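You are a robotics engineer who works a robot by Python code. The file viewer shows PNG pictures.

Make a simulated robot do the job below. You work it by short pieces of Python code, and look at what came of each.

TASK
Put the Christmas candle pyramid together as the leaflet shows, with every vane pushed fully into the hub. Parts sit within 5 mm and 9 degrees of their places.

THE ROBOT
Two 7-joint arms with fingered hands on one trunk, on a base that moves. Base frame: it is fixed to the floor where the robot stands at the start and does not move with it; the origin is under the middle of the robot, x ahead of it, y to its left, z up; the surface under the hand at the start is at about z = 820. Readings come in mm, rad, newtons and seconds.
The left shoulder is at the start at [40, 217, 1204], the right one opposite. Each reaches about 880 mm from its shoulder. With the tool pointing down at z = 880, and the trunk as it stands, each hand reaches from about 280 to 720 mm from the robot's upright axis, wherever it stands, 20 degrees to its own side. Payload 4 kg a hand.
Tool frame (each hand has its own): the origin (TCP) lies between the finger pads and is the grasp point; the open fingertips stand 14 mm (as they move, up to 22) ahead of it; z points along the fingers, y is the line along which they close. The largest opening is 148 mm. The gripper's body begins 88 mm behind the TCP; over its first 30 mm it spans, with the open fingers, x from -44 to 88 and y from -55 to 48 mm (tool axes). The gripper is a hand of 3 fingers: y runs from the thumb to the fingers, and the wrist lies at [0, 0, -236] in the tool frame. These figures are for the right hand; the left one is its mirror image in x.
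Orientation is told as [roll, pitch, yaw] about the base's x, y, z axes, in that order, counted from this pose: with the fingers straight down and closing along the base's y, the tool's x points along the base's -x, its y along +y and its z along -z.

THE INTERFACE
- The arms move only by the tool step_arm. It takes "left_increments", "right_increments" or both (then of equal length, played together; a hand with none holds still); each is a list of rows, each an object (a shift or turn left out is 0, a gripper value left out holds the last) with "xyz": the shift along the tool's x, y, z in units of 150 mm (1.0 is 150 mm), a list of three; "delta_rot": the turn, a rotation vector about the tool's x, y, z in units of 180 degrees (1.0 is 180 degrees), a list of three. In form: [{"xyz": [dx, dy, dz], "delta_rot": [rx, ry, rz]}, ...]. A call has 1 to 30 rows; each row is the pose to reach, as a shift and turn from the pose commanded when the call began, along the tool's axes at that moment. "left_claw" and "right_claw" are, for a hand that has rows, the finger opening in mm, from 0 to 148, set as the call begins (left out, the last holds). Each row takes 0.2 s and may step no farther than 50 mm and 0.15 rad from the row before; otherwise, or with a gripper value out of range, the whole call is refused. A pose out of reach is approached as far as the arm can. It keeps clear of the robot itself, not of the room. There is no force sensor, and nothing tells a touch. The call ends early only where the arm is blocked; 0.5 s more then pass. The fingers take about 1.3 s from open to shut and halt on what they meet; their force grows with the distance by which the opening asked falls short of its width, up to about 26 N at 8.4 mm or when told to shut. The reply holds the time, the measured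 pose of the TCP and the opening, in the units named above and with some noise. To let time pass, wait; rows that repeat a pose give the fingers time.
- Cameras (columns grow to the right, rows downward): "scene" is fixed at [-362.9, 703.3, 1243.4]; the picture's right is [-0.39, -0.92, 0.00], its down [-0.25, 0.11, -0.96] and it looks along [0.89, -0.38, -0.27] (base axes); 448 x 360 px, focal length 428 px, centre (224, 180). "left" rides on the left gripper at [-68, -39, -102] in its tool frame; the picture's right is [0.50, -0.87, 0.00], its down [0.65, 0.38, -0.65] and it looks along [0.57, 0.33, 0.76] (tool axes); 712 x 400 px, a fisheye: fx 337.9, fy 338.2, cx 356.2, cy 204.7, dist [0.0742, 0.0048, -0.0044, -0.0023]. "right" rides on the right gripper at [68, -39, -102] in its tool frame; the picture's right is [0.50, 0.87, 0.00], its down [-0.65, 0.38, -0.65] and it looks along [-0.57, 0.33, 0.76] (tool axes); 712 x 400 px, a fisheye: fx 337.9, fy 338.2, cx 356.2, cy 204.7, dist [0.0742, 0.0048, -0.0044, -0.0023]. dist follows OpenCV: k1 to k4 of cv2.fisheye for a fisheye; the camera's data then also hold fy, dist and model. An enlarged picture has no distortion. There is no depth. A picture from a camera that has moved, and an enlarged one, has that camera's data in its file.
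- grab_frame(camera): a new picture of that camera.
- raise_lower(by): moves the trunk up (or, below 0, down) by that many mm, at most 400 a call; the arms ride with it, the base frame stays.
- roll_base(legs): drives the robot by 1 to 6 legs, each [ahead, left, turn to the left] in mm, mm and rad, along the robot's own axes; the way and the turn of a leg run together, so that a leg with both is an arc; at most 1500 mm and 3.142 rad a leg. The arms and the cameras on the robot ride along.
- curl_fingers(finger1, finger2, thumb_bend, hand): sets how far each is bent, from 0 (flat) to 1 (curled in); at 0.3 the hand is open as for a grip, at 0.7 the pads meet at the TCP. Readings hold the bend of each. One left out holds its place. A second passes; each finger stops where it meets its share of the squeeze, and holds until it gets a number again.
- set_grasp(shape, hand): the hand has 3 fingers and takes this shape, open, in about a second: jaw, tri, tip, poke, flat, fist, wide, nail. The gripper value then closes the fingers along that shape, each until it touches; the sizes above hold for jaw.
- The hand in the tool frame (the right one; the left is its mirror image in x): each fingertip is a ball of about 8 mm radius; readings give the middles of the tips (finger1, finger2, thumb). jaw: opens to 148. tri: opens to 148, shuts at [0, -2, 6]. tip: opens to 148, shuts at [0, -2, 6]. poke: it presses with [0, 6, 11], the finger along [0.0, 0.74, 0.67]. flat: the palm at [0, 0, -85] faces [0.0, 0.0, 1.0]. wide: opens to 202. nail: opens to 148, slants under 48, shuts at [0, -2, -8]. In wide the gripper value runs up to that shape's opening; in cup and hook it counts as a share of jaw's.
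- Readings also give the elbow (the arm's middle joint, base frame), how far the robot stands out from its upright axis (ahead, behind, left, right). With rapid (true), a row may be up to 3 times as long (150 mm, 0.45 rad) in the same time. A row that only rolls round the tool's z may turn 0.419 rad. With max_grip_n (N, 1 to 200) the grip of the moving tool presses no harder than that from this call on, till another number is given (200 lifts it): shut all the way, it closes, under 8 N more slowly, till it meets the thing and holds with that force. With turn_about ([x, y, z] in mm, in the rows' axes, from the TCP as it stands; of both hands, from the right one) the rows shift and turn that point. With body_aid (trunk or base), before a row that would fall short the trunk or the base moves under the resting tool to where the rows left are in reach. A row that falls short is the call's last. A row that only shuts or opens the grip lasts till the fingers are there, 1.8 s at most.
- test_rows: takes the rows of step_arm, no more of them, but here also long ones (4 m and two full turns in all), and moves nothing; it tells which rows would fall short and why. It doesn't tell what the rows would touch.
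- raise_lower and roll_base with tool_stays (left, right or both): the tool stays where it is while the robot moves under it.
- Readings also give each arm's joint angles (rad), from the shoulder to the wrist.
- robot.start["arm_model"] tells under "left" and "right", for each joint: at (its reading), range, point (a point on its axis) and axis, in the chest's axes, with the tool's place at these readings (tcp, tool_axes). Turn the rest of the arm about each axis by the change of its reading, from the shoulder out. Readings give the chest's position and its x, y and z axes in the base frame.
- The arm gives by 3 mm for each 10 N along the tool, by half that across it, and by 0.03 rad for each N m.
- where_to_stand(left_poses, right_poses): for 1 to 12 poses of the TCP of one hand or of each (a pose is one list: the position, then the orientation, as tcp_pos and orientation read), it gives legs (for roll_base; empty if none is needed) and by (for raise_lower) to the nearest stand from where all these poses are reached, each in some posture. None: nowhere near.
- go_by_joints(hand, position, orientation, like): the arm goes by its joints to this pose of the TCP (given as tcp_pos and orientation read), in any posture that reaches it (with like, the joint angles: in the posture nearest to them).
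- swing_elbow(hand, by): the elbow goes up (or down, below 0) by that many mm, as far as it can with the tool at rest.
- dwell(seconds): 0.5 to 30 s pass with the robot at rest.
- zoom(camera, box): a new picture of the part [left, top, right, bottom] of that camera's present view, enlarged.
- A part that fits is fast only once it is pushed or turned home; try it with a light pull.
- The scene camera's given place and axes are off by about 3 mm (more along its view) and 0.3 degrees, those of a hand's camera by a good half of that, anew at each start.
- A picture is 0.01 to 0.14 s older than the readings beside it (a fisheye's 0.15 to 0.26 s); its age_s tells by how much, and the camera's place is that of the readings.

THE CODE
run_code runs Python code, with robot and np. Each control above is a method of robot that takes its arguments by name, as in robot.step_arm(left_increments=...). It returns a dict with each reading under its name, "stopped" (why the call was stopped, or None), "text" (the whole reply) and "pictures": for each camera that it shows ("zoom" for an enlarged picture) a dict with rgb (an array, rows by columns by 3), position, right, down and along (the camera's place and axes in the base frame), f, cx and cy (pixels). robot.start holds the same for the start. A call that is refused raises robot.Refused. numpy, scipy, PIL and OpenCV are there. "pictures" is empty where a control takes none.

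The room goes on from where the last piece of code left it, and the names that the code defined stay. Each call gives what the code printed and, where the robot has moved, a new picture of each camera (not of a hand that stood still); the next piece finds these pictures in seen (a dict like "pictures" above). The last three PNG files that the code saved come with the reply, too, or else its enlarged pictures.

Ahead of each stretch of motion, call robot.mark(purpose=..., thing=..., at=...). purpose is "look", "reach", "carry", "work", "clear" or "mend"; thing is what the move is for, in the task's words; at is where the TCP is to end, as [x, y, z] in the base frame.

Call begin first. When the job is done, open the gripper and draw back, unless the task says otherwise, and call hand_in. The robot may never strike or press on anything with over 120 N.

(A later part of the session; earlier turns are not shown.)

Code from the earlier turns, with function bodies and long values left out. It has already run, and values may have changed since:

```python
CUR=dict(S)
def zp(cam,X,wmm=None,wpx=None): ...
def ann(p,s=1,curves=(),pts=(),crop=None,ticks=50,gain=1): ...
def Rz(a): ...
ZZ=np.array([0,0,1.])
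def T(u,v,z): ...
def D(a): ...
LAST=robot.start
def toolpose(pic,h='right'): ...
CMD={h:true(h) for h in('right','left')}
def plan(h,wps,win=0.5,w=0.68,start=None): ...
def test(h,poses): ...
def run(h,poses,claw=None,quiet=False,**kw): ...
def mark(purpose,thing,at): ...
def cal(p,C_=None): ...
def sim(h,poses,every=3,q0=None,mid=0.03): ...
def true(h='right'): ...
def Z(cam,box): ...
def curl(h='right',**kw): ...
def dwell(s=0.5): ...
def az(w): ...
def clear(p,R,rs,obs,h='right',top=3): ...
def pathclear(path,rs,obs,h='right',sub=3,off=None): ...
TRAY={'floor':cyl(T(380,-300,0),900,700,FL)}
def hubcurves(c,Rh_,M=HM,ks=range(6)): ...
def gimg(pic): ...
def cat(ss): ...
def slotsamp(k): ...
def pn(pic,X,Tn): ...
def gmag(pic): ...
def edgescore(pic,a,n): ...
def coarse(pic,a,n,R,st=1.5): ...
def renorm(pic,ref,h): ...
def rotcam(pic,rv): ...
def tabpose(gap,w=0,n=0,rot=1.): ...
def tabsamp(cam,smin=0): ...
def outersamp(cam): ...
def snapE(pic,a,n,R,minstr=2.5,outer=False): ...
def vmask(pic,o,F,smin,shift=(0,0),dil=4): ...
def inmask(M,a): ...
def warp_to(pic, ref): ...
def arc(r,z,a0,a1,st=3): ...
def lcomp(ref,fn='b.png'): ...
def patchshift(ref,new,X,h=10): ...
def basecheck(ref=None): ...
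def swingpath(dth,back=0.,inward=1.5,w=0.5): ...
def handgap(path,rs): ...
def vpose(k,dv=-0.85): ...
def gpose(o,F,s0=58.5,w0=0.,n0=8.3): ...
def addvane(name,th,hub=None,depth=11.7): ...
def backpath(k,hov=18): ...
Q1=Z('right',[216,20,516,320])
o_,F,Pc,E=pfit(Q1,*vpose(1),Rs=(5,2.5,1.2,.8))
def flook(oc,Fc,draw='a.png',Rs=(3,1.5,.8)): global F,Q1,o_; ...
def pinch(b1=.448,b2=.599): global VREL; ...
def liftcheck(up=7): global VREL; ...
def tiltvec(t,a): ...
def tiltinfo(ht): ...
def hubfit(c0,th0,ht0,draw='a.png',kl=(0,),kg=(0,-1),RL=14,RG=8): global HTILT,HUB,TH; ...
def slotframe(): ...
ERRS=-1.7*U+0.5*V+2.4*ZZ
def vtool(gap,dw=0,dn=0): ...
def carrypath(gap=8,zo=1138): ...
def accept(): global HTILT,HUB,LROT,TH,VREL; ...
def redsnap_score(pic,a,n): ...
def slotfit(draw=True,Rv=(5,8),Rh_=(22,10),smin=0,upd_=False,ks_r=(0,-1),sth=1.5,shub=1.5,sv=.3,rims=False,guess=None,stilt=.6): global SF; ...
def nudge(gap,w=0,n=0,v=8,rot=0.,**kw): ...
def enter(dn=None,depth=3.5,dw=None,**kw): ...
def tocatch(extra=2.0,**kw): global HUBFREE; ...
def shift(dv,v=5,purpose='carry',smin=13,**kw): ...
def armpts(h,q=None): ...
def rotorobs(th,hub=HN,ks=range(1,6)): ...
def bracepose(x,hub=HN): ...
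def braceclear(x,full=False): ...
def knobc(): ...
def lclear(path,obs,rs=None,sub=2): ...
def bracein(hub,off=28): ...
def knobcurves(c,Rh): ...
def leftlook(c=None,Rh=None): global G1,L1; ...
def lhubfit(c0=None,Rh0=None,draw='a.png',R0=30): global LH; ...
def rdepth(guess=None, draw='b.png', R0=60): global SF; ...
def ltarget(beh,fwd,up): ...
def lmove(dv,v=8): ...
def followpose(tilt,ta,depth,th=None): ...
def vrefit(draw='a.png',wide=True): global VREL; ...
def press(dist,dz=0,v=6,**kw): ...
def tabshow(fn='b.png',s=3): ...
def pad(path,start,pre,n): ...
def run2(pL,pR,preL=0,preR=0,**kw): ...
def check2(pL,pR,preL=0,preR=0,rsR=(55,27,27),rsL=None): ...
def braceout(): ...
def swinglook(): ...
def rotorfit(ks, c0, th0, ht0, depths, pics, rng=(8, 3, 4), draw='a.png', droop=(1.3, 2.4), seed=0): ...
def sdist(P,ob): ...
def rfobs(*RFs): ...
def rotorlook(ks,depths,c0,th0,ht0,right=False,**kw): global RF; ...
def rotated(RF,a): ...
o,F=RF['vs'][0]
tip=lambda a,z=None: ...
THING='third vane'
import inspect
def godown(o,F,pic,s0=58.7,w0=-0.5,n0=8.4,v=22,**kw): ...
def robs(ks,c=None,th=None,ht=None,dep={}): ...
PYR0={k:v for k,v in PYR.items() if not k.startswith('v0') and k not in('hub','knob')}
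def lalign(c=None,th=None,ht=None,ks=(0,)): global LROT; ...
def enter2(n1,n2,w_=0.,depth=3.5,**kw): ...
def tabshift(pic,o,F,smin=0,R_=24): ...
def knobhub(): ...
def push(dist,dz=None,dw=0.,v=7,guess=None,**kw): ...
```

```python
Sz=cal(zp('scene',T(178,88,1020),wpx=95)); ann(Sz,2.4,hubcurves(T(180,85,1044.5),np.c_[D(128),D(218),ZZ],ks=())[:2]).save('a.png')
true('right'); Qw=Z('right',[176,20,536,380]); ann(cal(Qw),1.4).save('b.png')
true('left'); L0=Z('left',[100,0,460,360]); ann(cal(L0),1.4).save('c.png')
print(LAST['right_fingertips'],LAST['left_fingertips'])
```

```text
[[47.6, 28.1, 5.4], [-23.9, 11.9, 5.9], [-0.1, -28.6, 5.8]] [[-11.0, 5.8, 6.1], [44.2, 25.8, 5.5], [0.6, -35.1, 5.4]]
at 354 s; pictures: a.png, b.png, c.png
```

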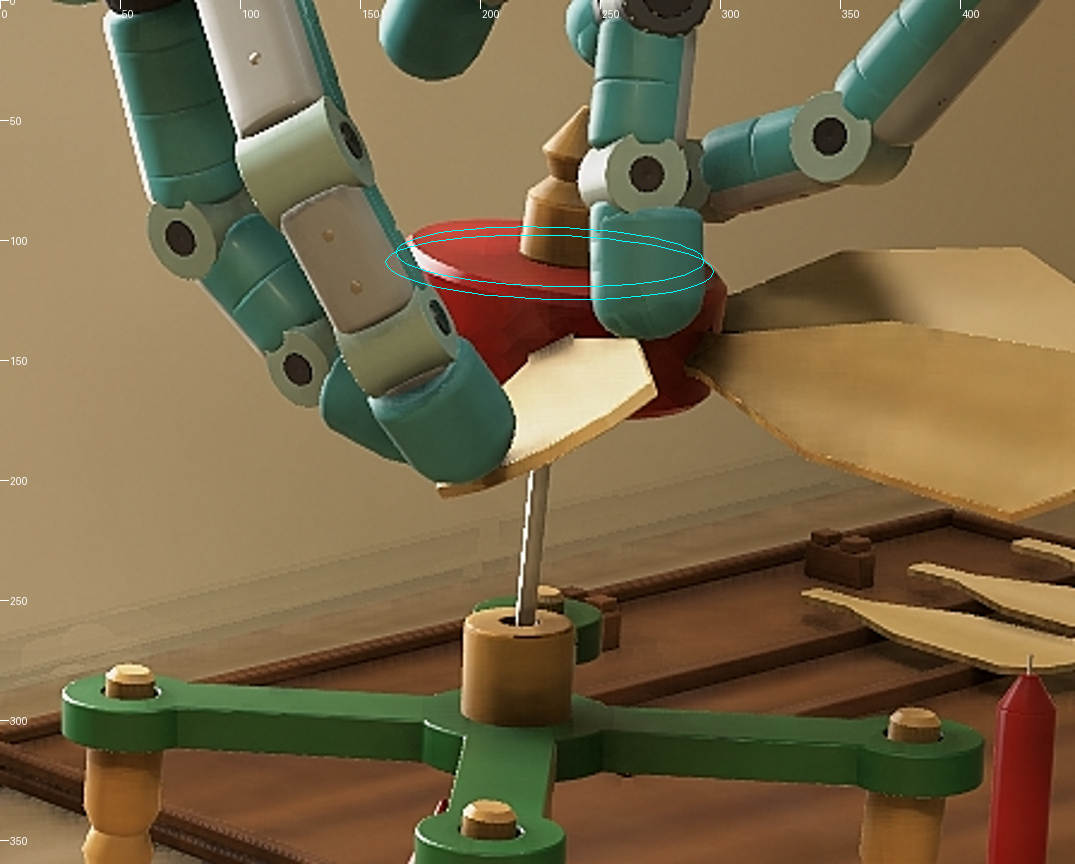

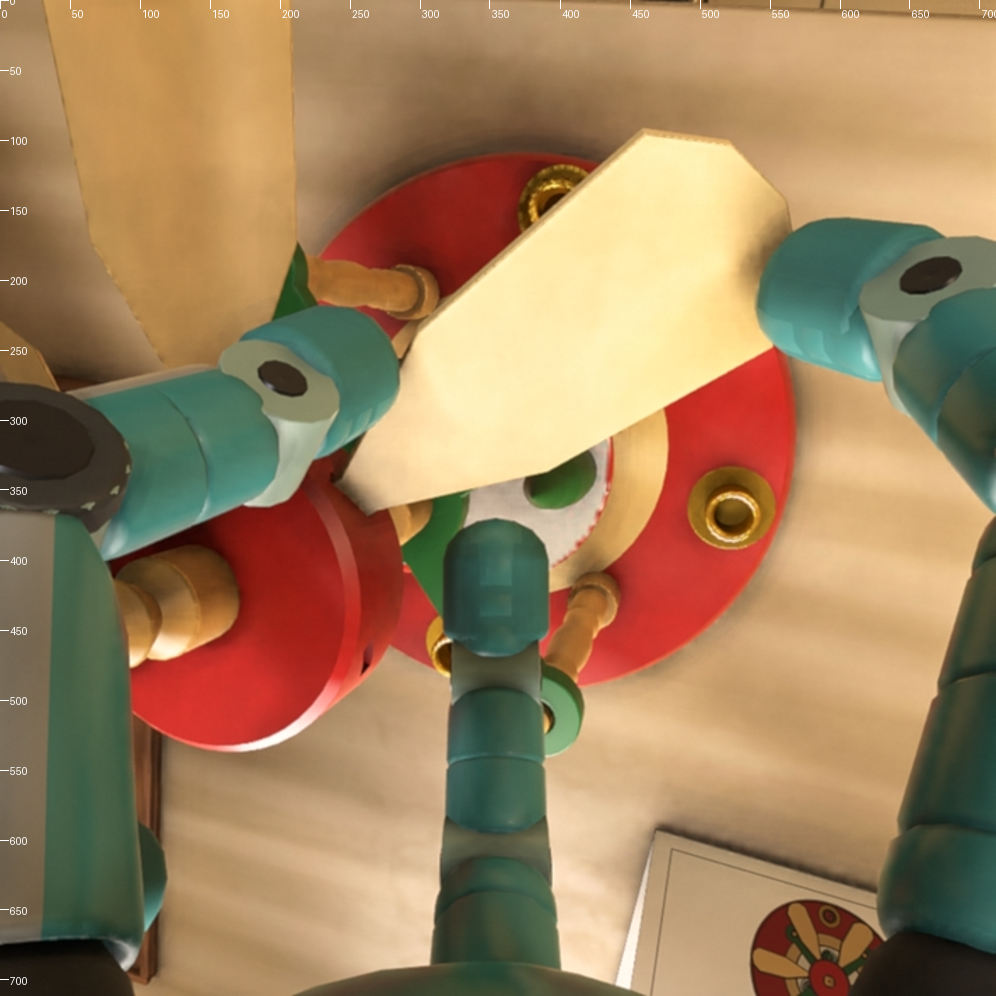

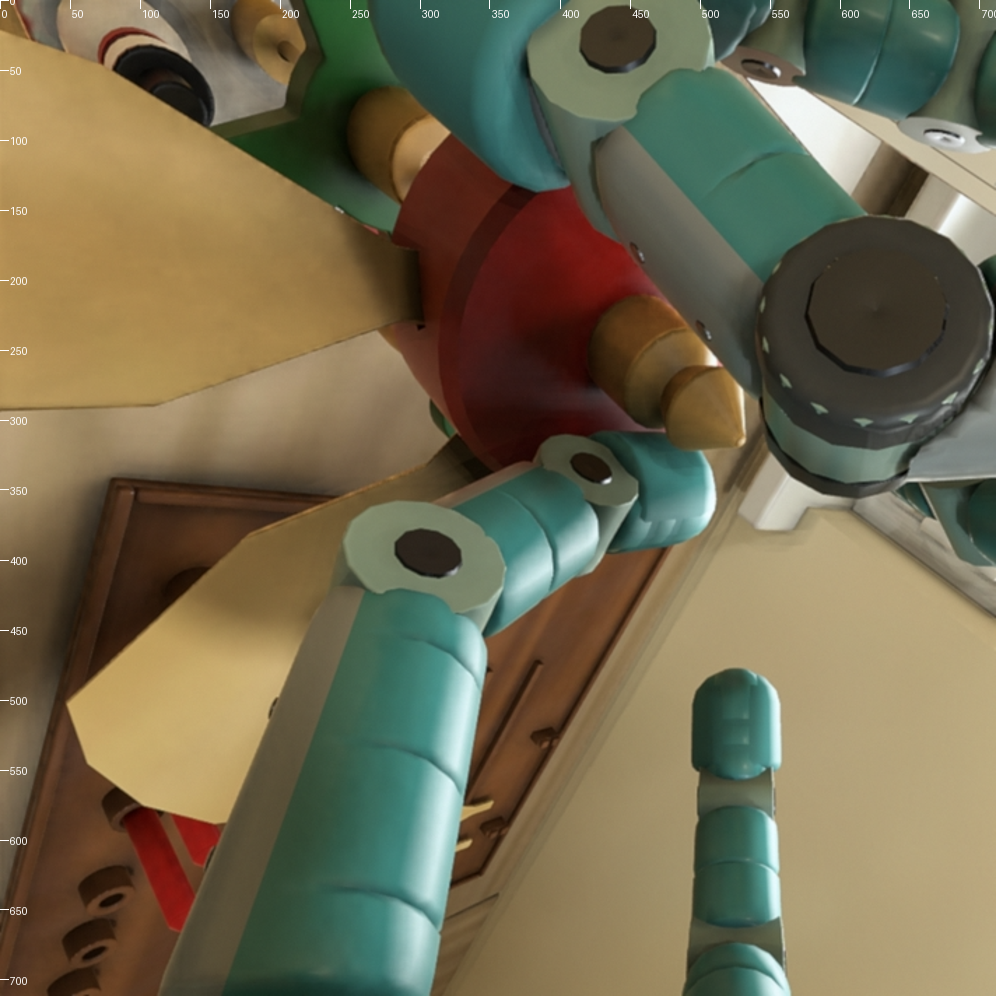

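```python
srcr=inspect.getsource(rotorfit).replace("f=16/(dp-2)","f=16/(dp-2) if dp<17.5 else 0."); SRC_rotorfit=srcr; exec(srcr,globals())
true('right'); true('left')
pics=[cal(Z('right',[176,20,536,380])),cal(Z('left',[100,0,460,360])),cal(zp('scene',T(172,85,1040),wpx=110))]
RF=rotorfit((0,1,2),T(172,88,1044),131,tiltvec(7,195),(18,18,11.7),pics,rng=(8,3,7))
pt,Rt=toolpose(pics[0]); o,Fv=RF['vs'][0]
print([(Fv.T@(pt+Rt@f-o)).round(1) for f in np.array(LAST['right_fingertips'])])
```

```text
hub [174.3  88.9] 1045.5 th 133.6 tilt (6.08, 209.0) vanes(out,pitch,yaw) [[-1.0, 0.1, -0.8], [0.9, -1.5, -0.2], [2.3, -1.1, 1.7]] n [147, 63, 208]
[array([103.7,  -9.2,  14.4]), array([ 32.4, -24.1,   6.3]), array([37.2, 22.6,  6.8])]
at 354 s; pictures: none, as the robot has not moved
```

View /workdir/runs/start0/a.png

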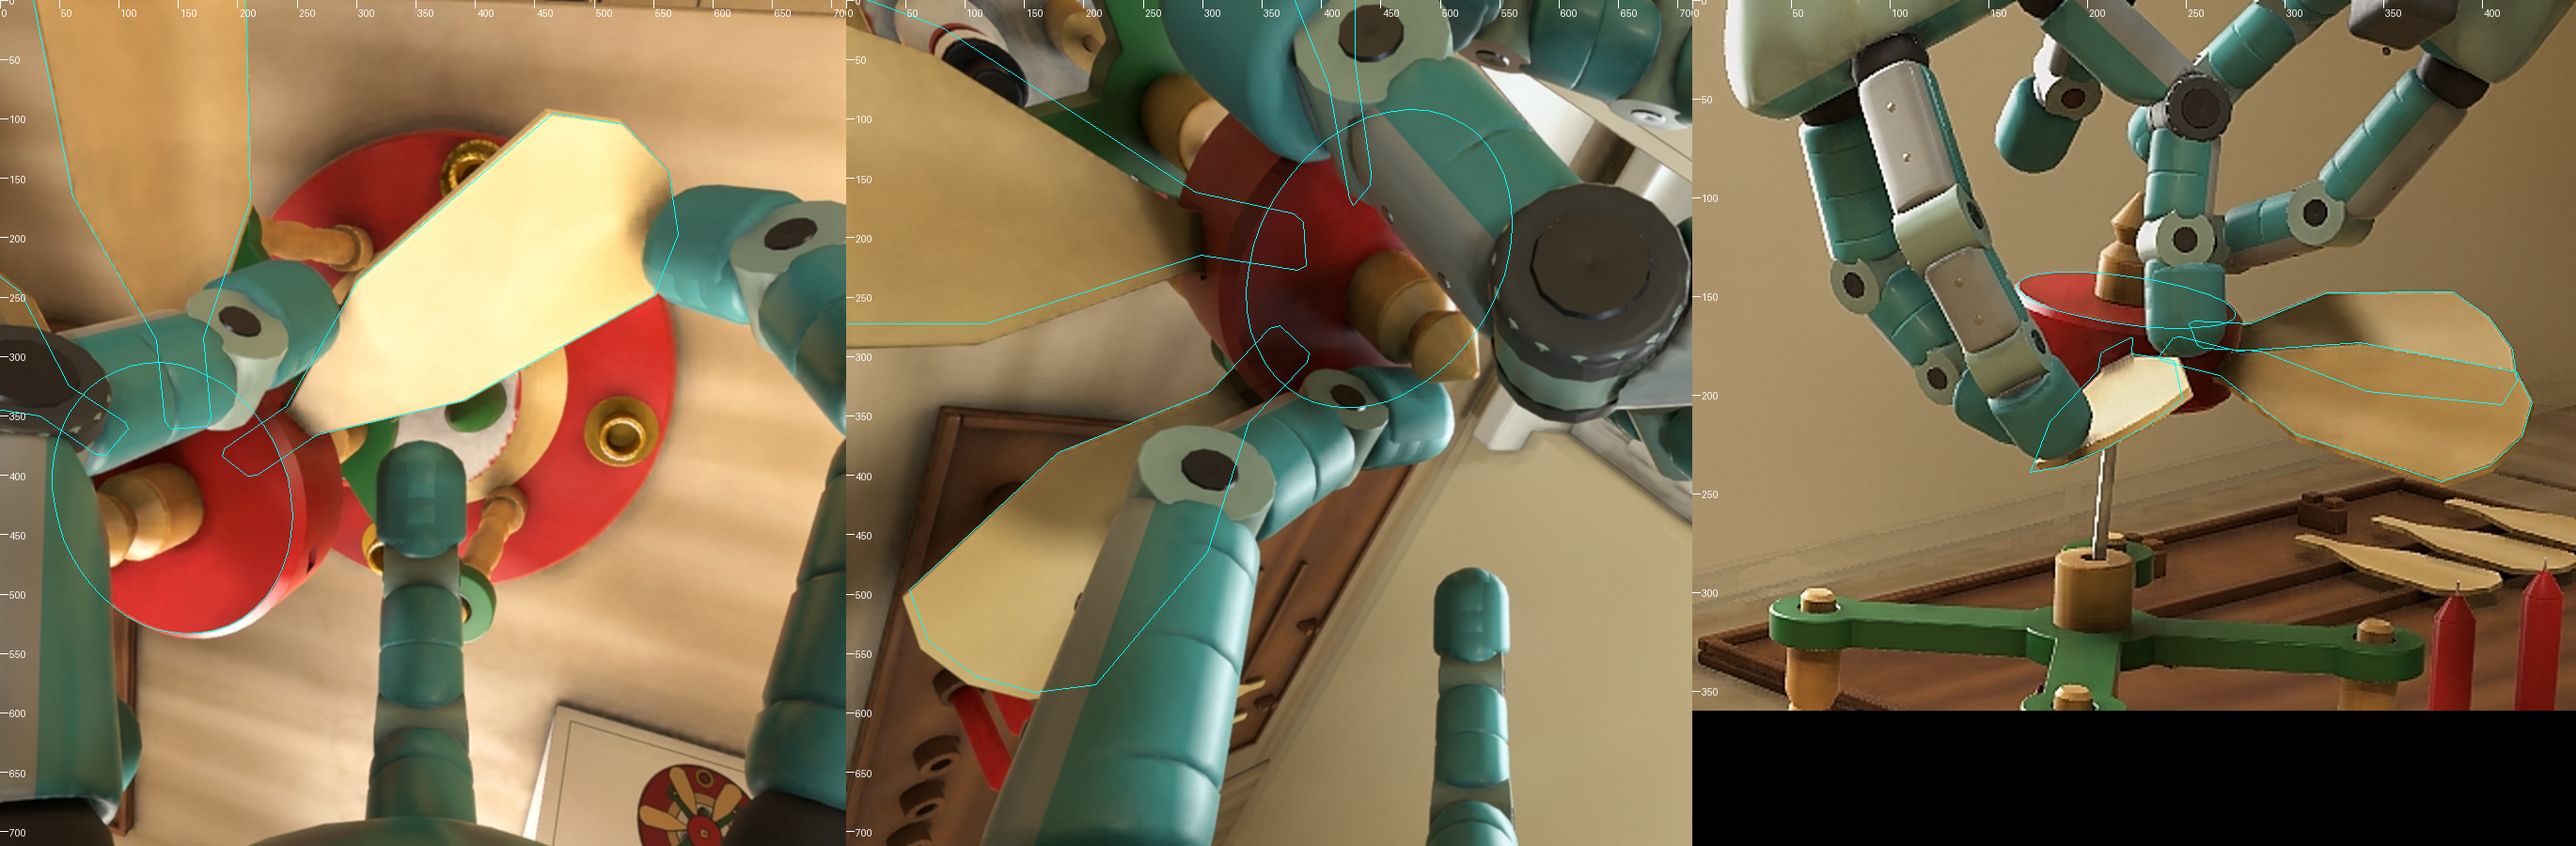

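```python
def arcpath(cen,dth,shift=np.zeros(3),w=0.5,pre=None):
    p,R=CMD['right']; err=toolpose(CUR['right'])[0]-p; cen=cen-err; wps=[] if pre is None else [(p+pre,R,20)]; p0=p if pre is None else p+pre
    for f in np.arange(1,7)/6:
        M=Rz(dth*f); q=cen+M@(p0-cen)+shift*f; q[2]=p0[2]+shift[2]*f; wps.append((q,M@R,90,w))
    return plan('right',wps,win=0.4)
true('right'); pL=braceout(); pR=arcpath(T(181,95,1045),58)
print(check2(pL,pR,0,6)); OBr={**PYR0,**rfobs(RF)}; print(lclear(pL,OBr)); print(pathclear(pR,[55,27,28],PYR0)); print(sim('right',pR) if 0 else '')
```

```text
hands (12.2, 0, 'thm', 'thp') arm (34.8, 0) 19 rows every row is in reach
left fingertips at the last pose, as now bent (base frame): [[149.0, 179.0, 1094.0], [198.0, 208.0, 1103.0], [126.0, 215.0, 1091.0]]
right fingertips at the last pose, as now ben
True
[(3.2, 'knob', 'f1d', 0), (4.5, 'hub', 'f1t', 0), (11.1, 'Rthp', 'thm', 0), (16.7, 'V02', 'f1d', 0), (23.7, 'shaft', 'f1t', 0), (24.0, 'V01', 'f1d', 0), (32.0, 'V00', 'f1d', 0)]
[(32.1, 'shaft', 'f2d', 0), (54.7, 'xboss', 'f2t', 0), (63.4, 'xarm130', 'f2t', 3), (63.9, 'ten2', 'f2t', 3), (70.7, 'xarm40', 'f2t', 12)]
at 354 s; pictures: scene
```

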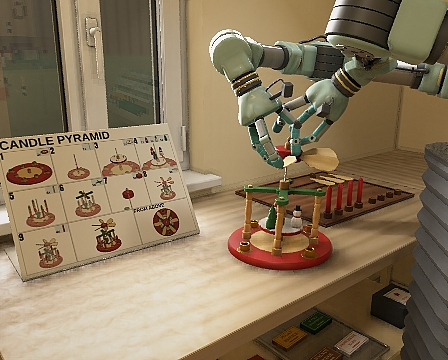

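```python
mark('work','turn the hub to the next slot',pR[-1][0]); run2(pL,pR,0,6)
true('right'); true('left')
c0=T(180,87,1045)
pics=[cal(Z('right',[176,20,536,380])),cal(zp('scene',c0+D(240)*20,wpx=110))]
RF=rotorfit((0,1,2),c0,187.5,tiltvec(6,255),(18,18,11.7),pics,rng=(12,4,8))
pt,Rt=toolpose(pics[0]); o,Fv=RF['vs'][0]
print([(Fv.T@(pt+Rt@f-o)).round(1) for f in np.array(LAST['right_fingertips'])])
```

```text
t=358.4 left uv=[-111.71  148.58] z=1100.3 err=[-1.31 -1.8   0.26] rot=[-0.13  0.13 -0.16] w=27.4 bend=[0.67, 0.47, 0.56] q=[1.702, 0.646, -1.134, 2.395, -1.976, 2.128, 2.442] elbow=[-310.  369.],1248.5 chest=1197.1 stopped=None
t=358.4 right uv=[120.3   83.99] z=1053.2 err=[-1.24 -1.45  1.73] rot=[-0.14  0.14 -0.31] w=56.3 bend=[0.45, 0.6, 0.6] q=[1.885, 0.18, -1.861, 1.442, -1.936, 2.372, 2.091] elbow=[198. -69.],1301.1 chest=1197.1 stopped=None
hub [172.8  88.5] 1045.3 th 187.9 tilt (6.24, 231.0) vanes(out,pitch,yaw) [[-0.7, -0.6, -0.8], [-0.1, -0.7, -0.3], [-0.5, -0.1, 2.0]] n [178, 196]
[array([94.7,  3.8, 11.6]), array([ 27.4, -18.5,   4.5]), array([27.6, 28.1,  3.3])]
at 358 s; pictures: scene, right, left, a.png
```

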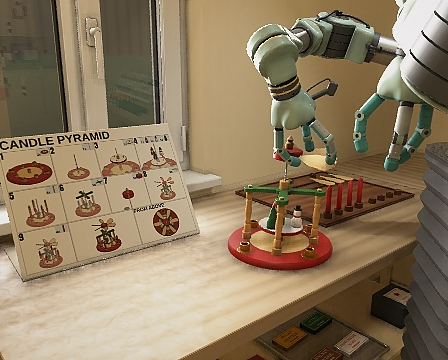

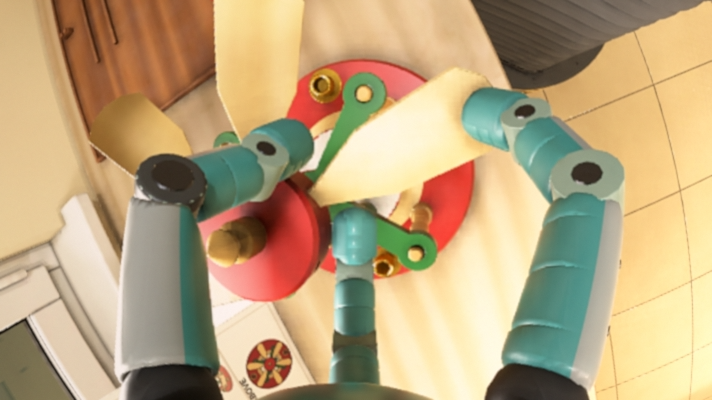

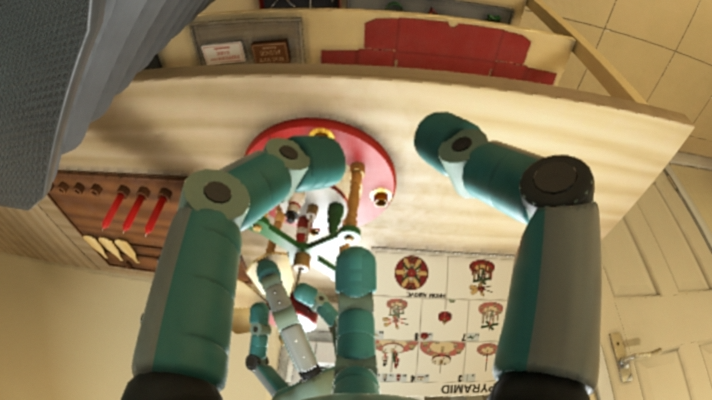

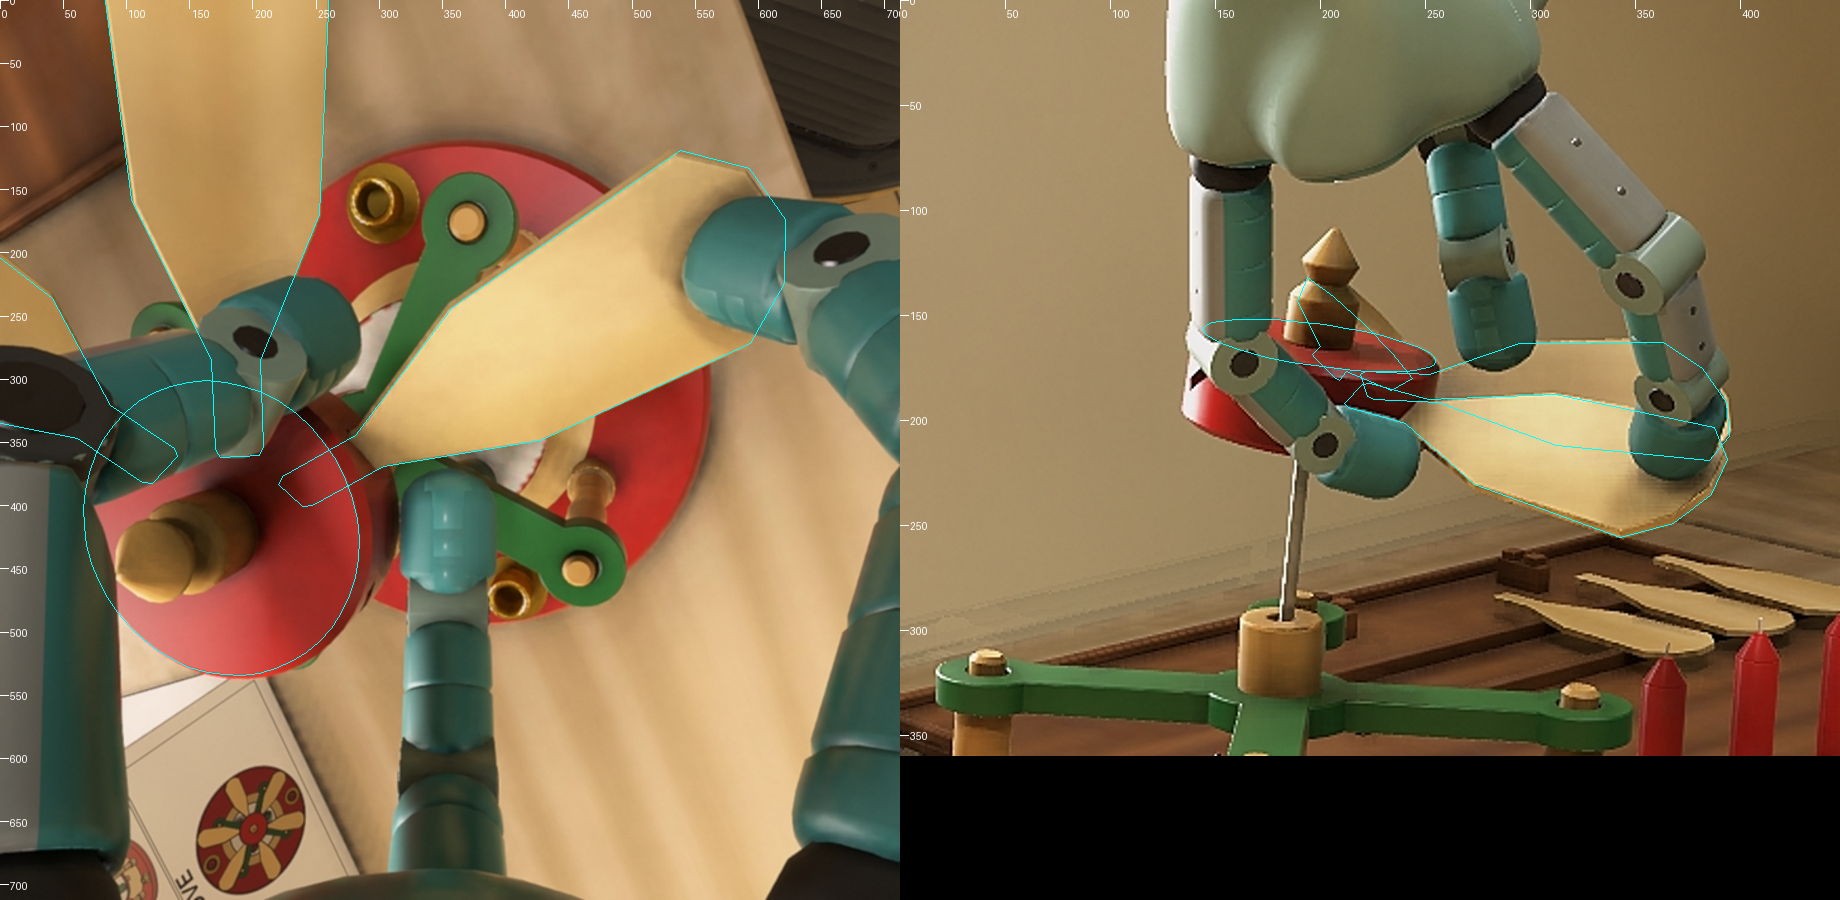

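```python
path=backpath(3); OBr={**PYR0,**rfobs(RF),**{k:v for k,v in TRAY.items() if k!='floor'}}
test('right',path); print(pathclear(path,[55,27,28],OBr))
for i in range(0,8): print(i,clear(path[i][0]+ERRS,path[i][1],[55,27,28],OBr,'right',top=3))
```

```text
23 rows: every row is in reach
right fingertips at the last pose, as now bent (base frame): [[783.0, -202.0, 853.0], [843.0, -163.0, 853.0], [854.0, -208.0, 853.0]]
[(0.9, 'hub', 'f2t', 0), (2.5, 'V00', 'f1t', 0), (15.0, 'knob', 'thm', 0), (19.5, 'V01', 'tht', 0), (34.9, 'shaft', 'f2d', 0)]
0 [(2.0, 'hub', 'f2t'), (5.2, 'V00', 'f1t'), (14.8, 'knob', 'thm')]
1 [(3.8, 'hub', 'f2t'), (11.2, 'V00', 'f2t'), (15.0, 'knob', 'thm')]
2 [(8.5, 'hub', 'f2t'), (18.5, 'knob', 'thd'), (27.6, 'V00', 'f2t')]
3 [(27.8, 'knob', 'tht'), (28.1, 'hub', 'f2t'), (50.4, 'V00', 'f2t')]
4 [(26.5, 'knob', 'f2t'), (45.3, 'hub', 'f2t'), (57.4, 'shaft', 'f2t')]
5 [(26.7, 'knob', 'f2t'), (54.7, 'hub', 'f2t'), (57.5, 'shaft', 'f2t')]
6 [(39.1, 'knob', 'f2t'), (55.0, 'hub', 'f2t'), (64.4, 'V02', 'f2t')]
7 [(53.7, 'V02', 'f2t'), (63.5, 'V01', 'f1t'), (65.6, 'knob', 'f1t')]
at 358 s; pictures: scene
```

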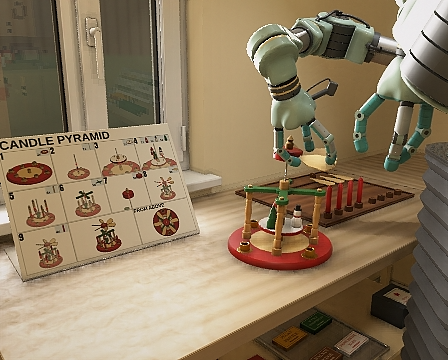

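```python
THING='fourth vane'; mark('reach',THING,path[-1][0]); run('right',path,max_grip_n=8)
curl('right',finger1=.422,finger2=.578,thumb_bend=.578)
flook(*vpose(3),Rs=(6,3,1.5,.8))
```

```text
t=364.3 right uv=[ 458.79 -390.04] z=859.9 err=[-1.65 -2.06  1.45] rot=[ 0.04 -0.07 -0.26] w=56.3 bend=[0.45, 0.6, 0.6] q=[1.646, 1.506, -2.004, 1.318, -1.89, 1.447, 1.222] elbow=[ 219. -510.],1187.2 chest=1196.1 stopped=None
[0.42, 0.57, 0.57] [[52.4, 30.2, 6.2], [-27.7, 16.0, 6.0], [-0.5, -31.2, 6.0]] None
planar n 152 med 0.032 x [ 1.64 -0.05  0.49  0.25]
tool in vane [59.42 -0.08 25.75] tips [array([119.9,  -0.6,  19.4]), array([ 43.2, -27.6,  19.8]), array([43.6, 26.8, 19.8])] gaps [5.9, 3.6, 2.7] r [60.5 32.  31.2]
at 365 s; pictures: scene, right, a.png
```

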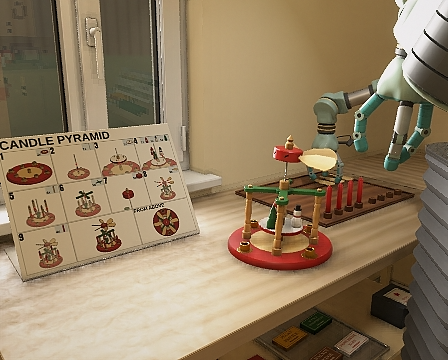

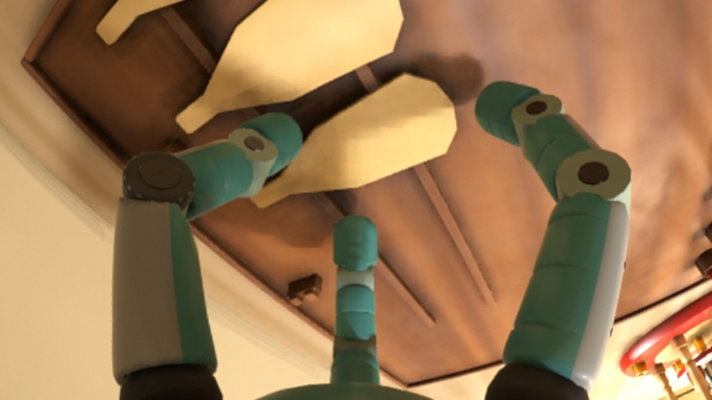

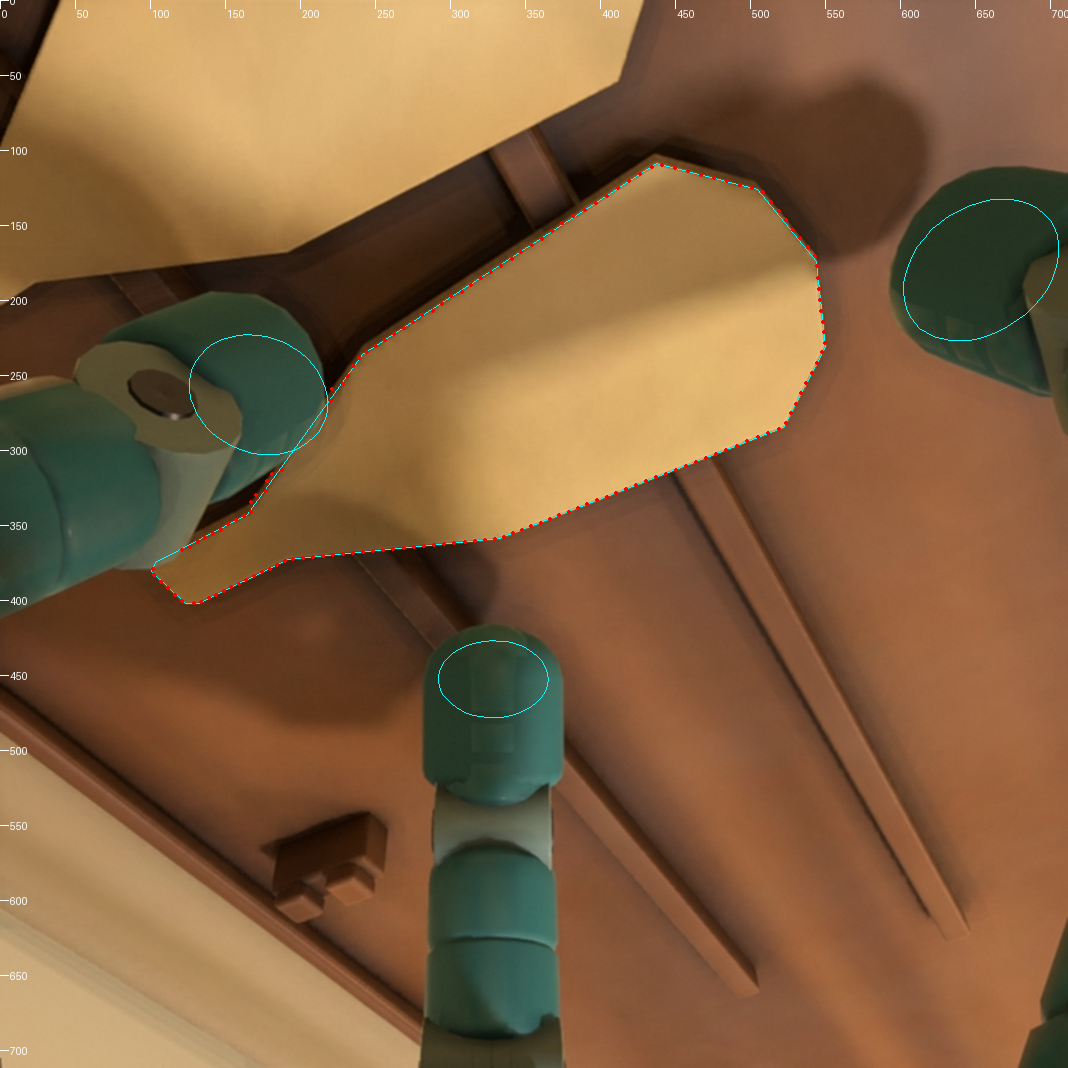

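```python
godown(o_,F,Q1,w0=-0.2,n0=8.1,max_grip_n=5)
flook(o_,F)
```

```text
t=366.6 right uv=[ 460.39 -387.97] z=841.1 err=[-1.28  0.05  0.37] rot=[ 0.12 -0.18 -0.27] w=65.3 bend=[0.42, 0.57, 0.57] q=[1.595, 1.484, -2.016, 1.29, -1.834, 1.375, 1.225] elbow=[ 226. -504.],1186.6 chest=1196.1 stopped=None
planar n 163 med 0.034 x [-0.59  1.15 -2.68  0.26]
tool in vane [58.28 -0.61  9.82] tips [array([118.8,  -0.6,   3.6]), array([ 42.3, -28.3,   3.8]), array([42.3, 26.2,  3.8])] gaps [4.8, 4.6, 2.6] r [60.5 32.  31.2]
at 367 s; pictures: scene, right, a.png
```

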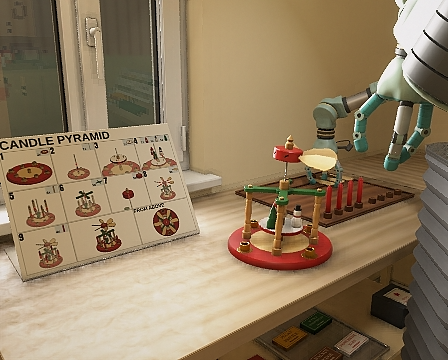

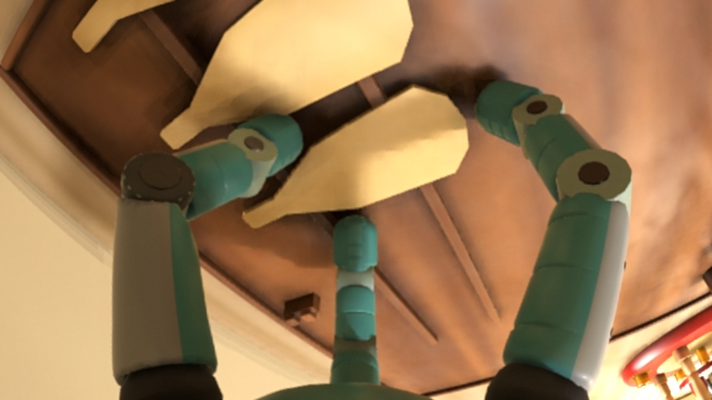

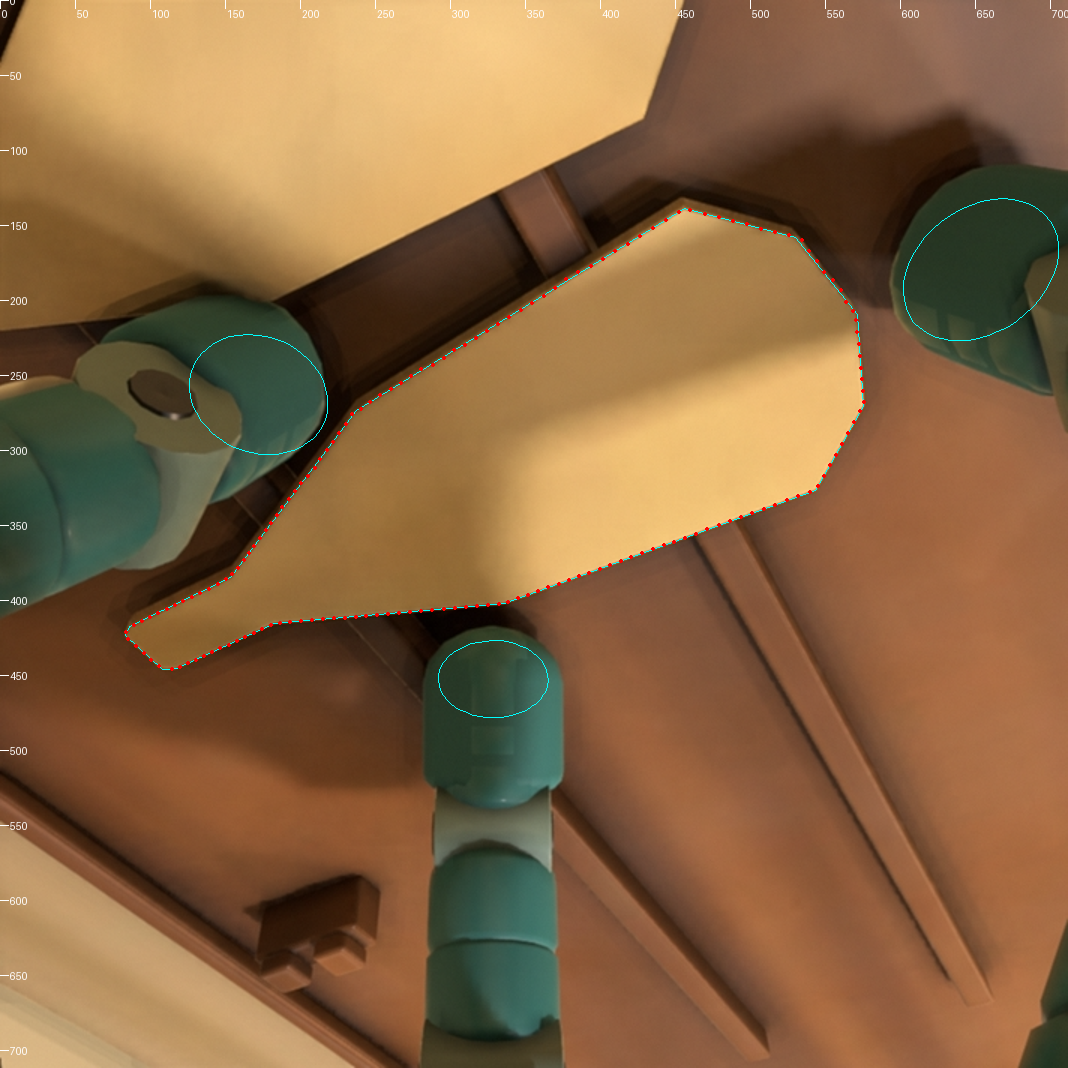

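```python
p,R=CMD['right']; run('right',plan('right',[(p-ZZ*1.7,R,8)],win=0.2)); flook(o_,F,draw=None)
pt,Rt=toolpose(Q1); nn=(F.T@(pt-o_))[2]
if nn<8.9:
    curl('right',finger1=.459,finger2=.609,thumb_bend=.606); dwell(0.8); flook(o_,F)
```

```text
t=367.4 right uv=[ 459.88 -389.13] z=841.5 err=[-1.49 -1.21  2.43] rot=[ 0.09 -0.19 -0.25] w=65.3 bend=[0.42, 0.57, 0.57] q=[1.592, 1.484, -2.016, 1.286, -1.831, 1.368, 1.225] elbow=[ 222. -505.],1182.7 chest=1196.1 stopped=None
planar n 163 med 0.032 x [-0.32 -1.52  2.09  0.28]
tool in vane [58.34 -0.33  7.55] tips [array([118.8,  -0.3,   1.3]), array([ 42.3, -28. ,   1.5]), array([42.3, 26.5,  1.6])] gaps [4.8, 4.3, 2.9] r [60.5 32.  31.2]
[0.45, 0.58, 0.6] [[47.1, 27.0, 5.7], [-25.9, 14.7, 8.3], [0.5, -26.8, 6.9]] None
369.5 [0.45, 0.58, 0.6] [[47.1, 27.0, 5.7], [-26.4, 15.5, 5.7], [0.5, -26.8, 6.9]]
planar n 140 med 0.028 x [1.1  5.23 0.74 2.83]
tool in vane [59.85  2.    7.98] tips [array([114.1,  -0.3,   2.1]), array([ 43.5, -23.9,   2.4]), array([47.9, 26. ,  1. ])] gaps [0.1, 0.1, 0.3] r [54.3 30.6 26.8]
at 370 s; pictures: scene, right, a.png
```

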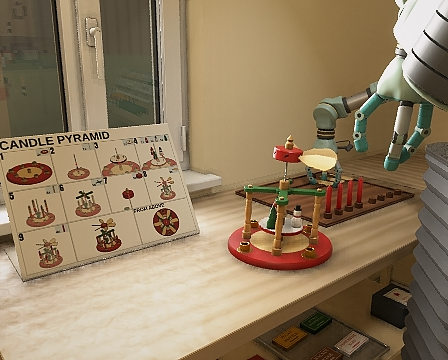

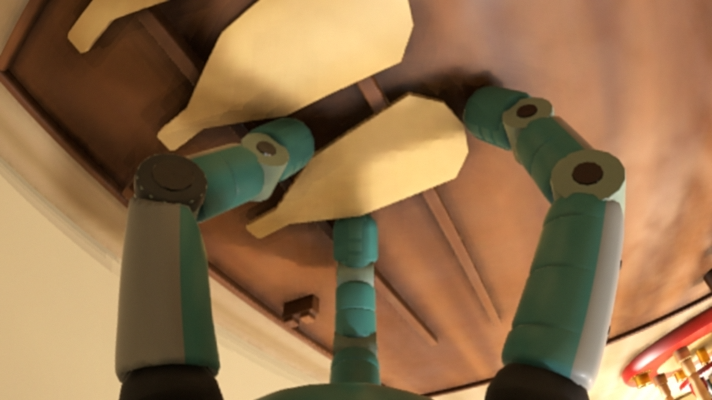

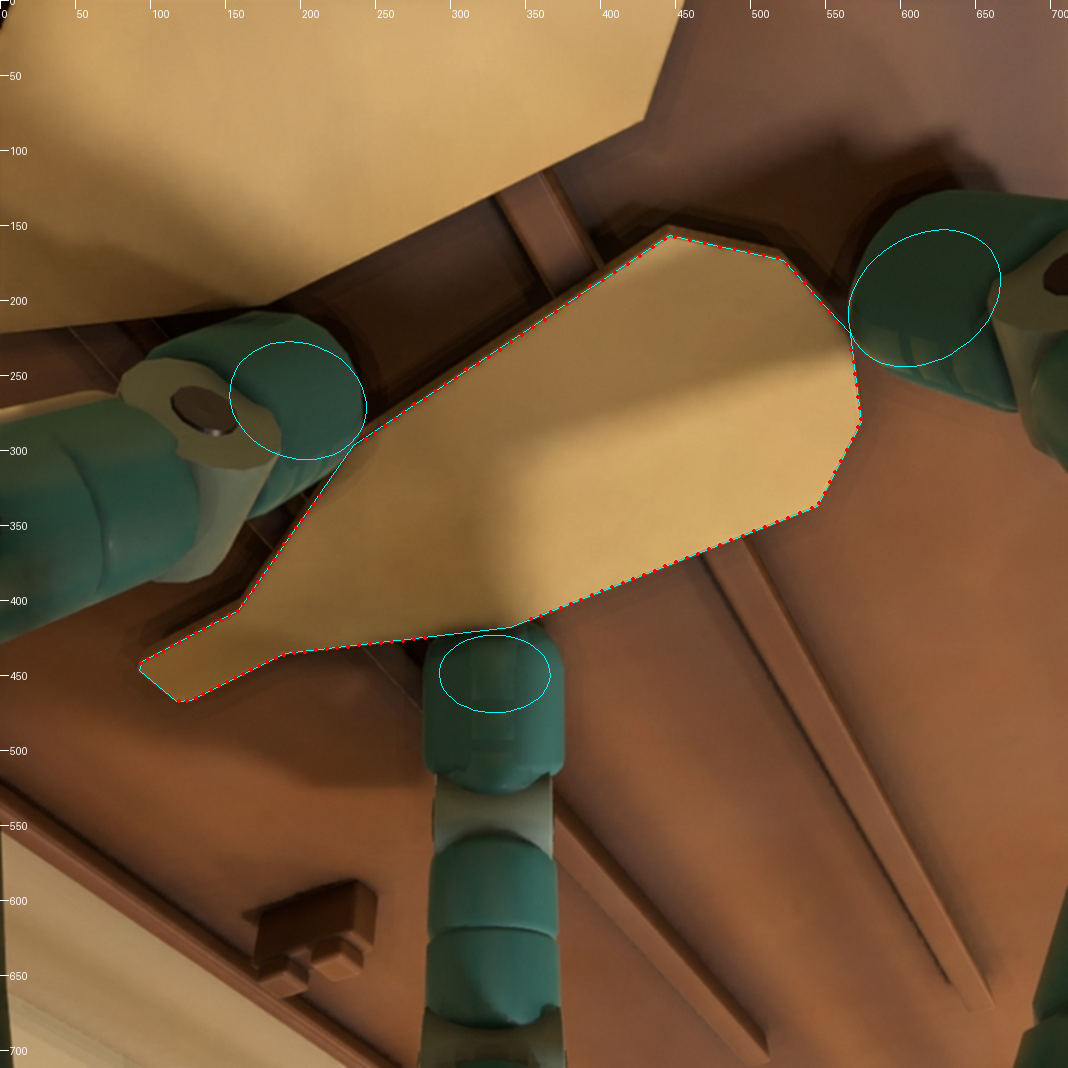

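```python
curl('right',finger2=.605); flook(o_,F)
```

```text
[0.45, 0.58, 0.6] [[47.1, 27.0, 5.7], [-24.8, 14.6, 6.5], [0.5, -26.8, 6.9]] None
planar n 147 med 0.025 x [-0.09  0.03  0.02  2.53]
tool in vane [59.6   1.87  7.99] tips [array([113.8,  -0.1,   2.1]), array([ 44.4, -22.6,   1.7]), array([47.5, 25.8,  1. ])] gaps [-0.2, -1.5, 0.2] r [54.3 28.8 26.8]
at 371 s; pictures: scene, a.png
```

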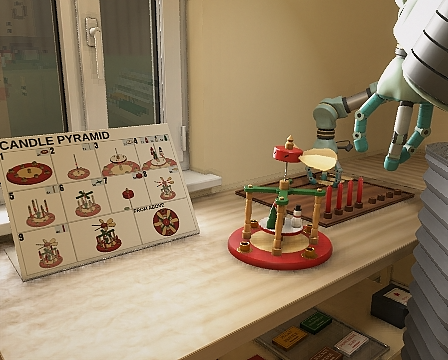

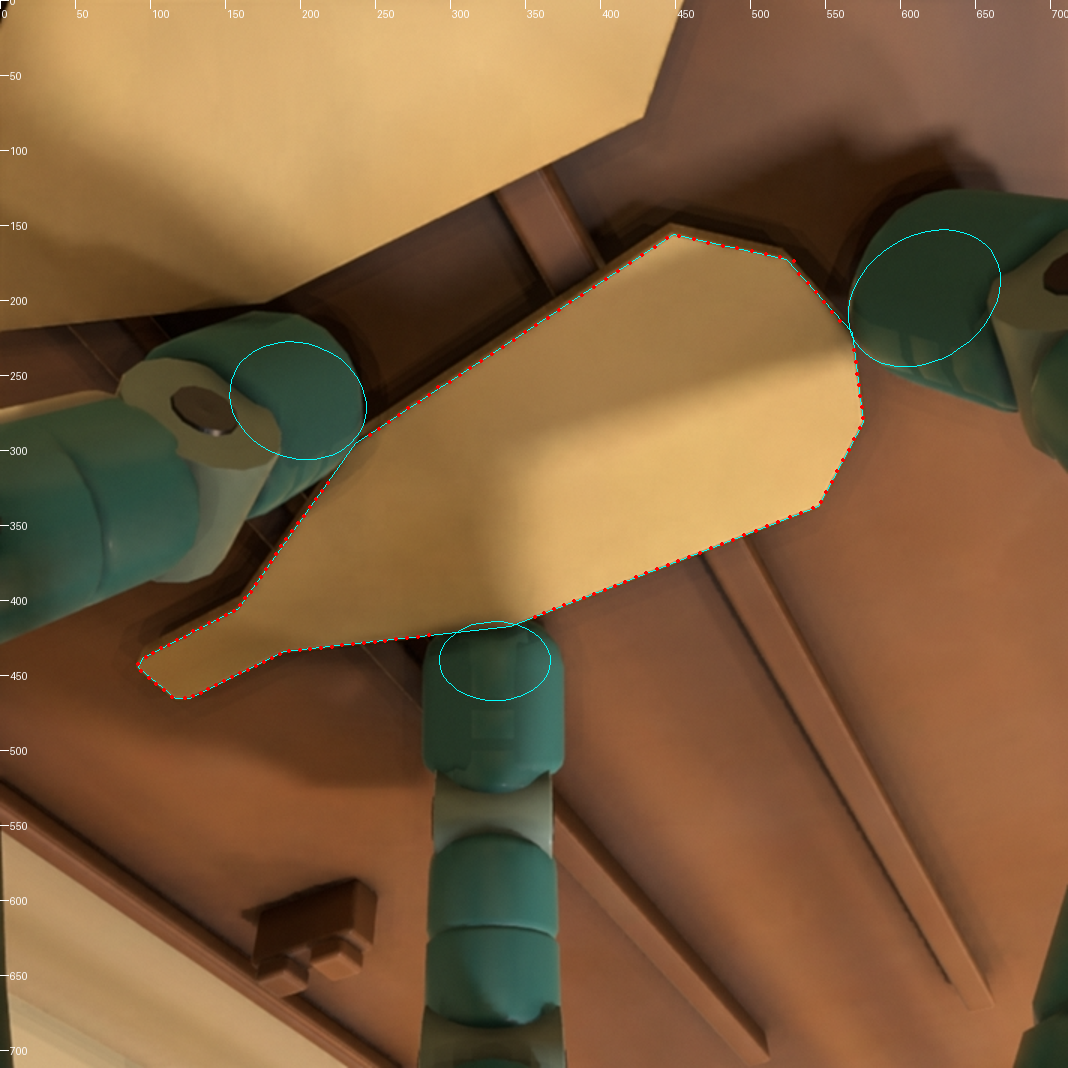

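```python
pt,Rt=toolpose(Q1); VREL=(Rt.T@(o_-pt),Rt.T@F)
liftcheck()
```

```text
t=371.7 right uv=[ 459.86 -389.11] z=846.9 err=[-1.51 -1.19  0.89] rot=[ 0.06 -0.14 -0.25] w=57.4 bend=[0.45, 0.58, 0.6] q=[1.604, 1.489, -2.007, 1.295, -1.85, 1.395, 1.22] elbow=[ 220. -502.],1189.4 chest=1197.1 stopped=None
vanefit n 147 med|r| 0.028 out 1 d [ 0.24  0.08 -0.15] rot [ 0.08  0.2  -0.19]
tool in vane [59.32  1.82  8.15] vane rot vs nominal [ 0.33 -0.02  2.05] tips [array([113.6,   0. ,   2.4]), array([ 43.9, -22.8,   1.2]), array([47.2, 25.7,  1.1])]
tool in vane [59.32  1.82  8.15] tips [array([113.6,   0. ,   2.4]), array([ 43.9, -22.8,   1.2]), array([47.2, 25.7,  1.1])] gaps [-0.4, -1.0, 0.2] r [54.3 29.1 26.8]
vane z 838.5 838.5
at 372 s; pictures: scene, right, a.png
```

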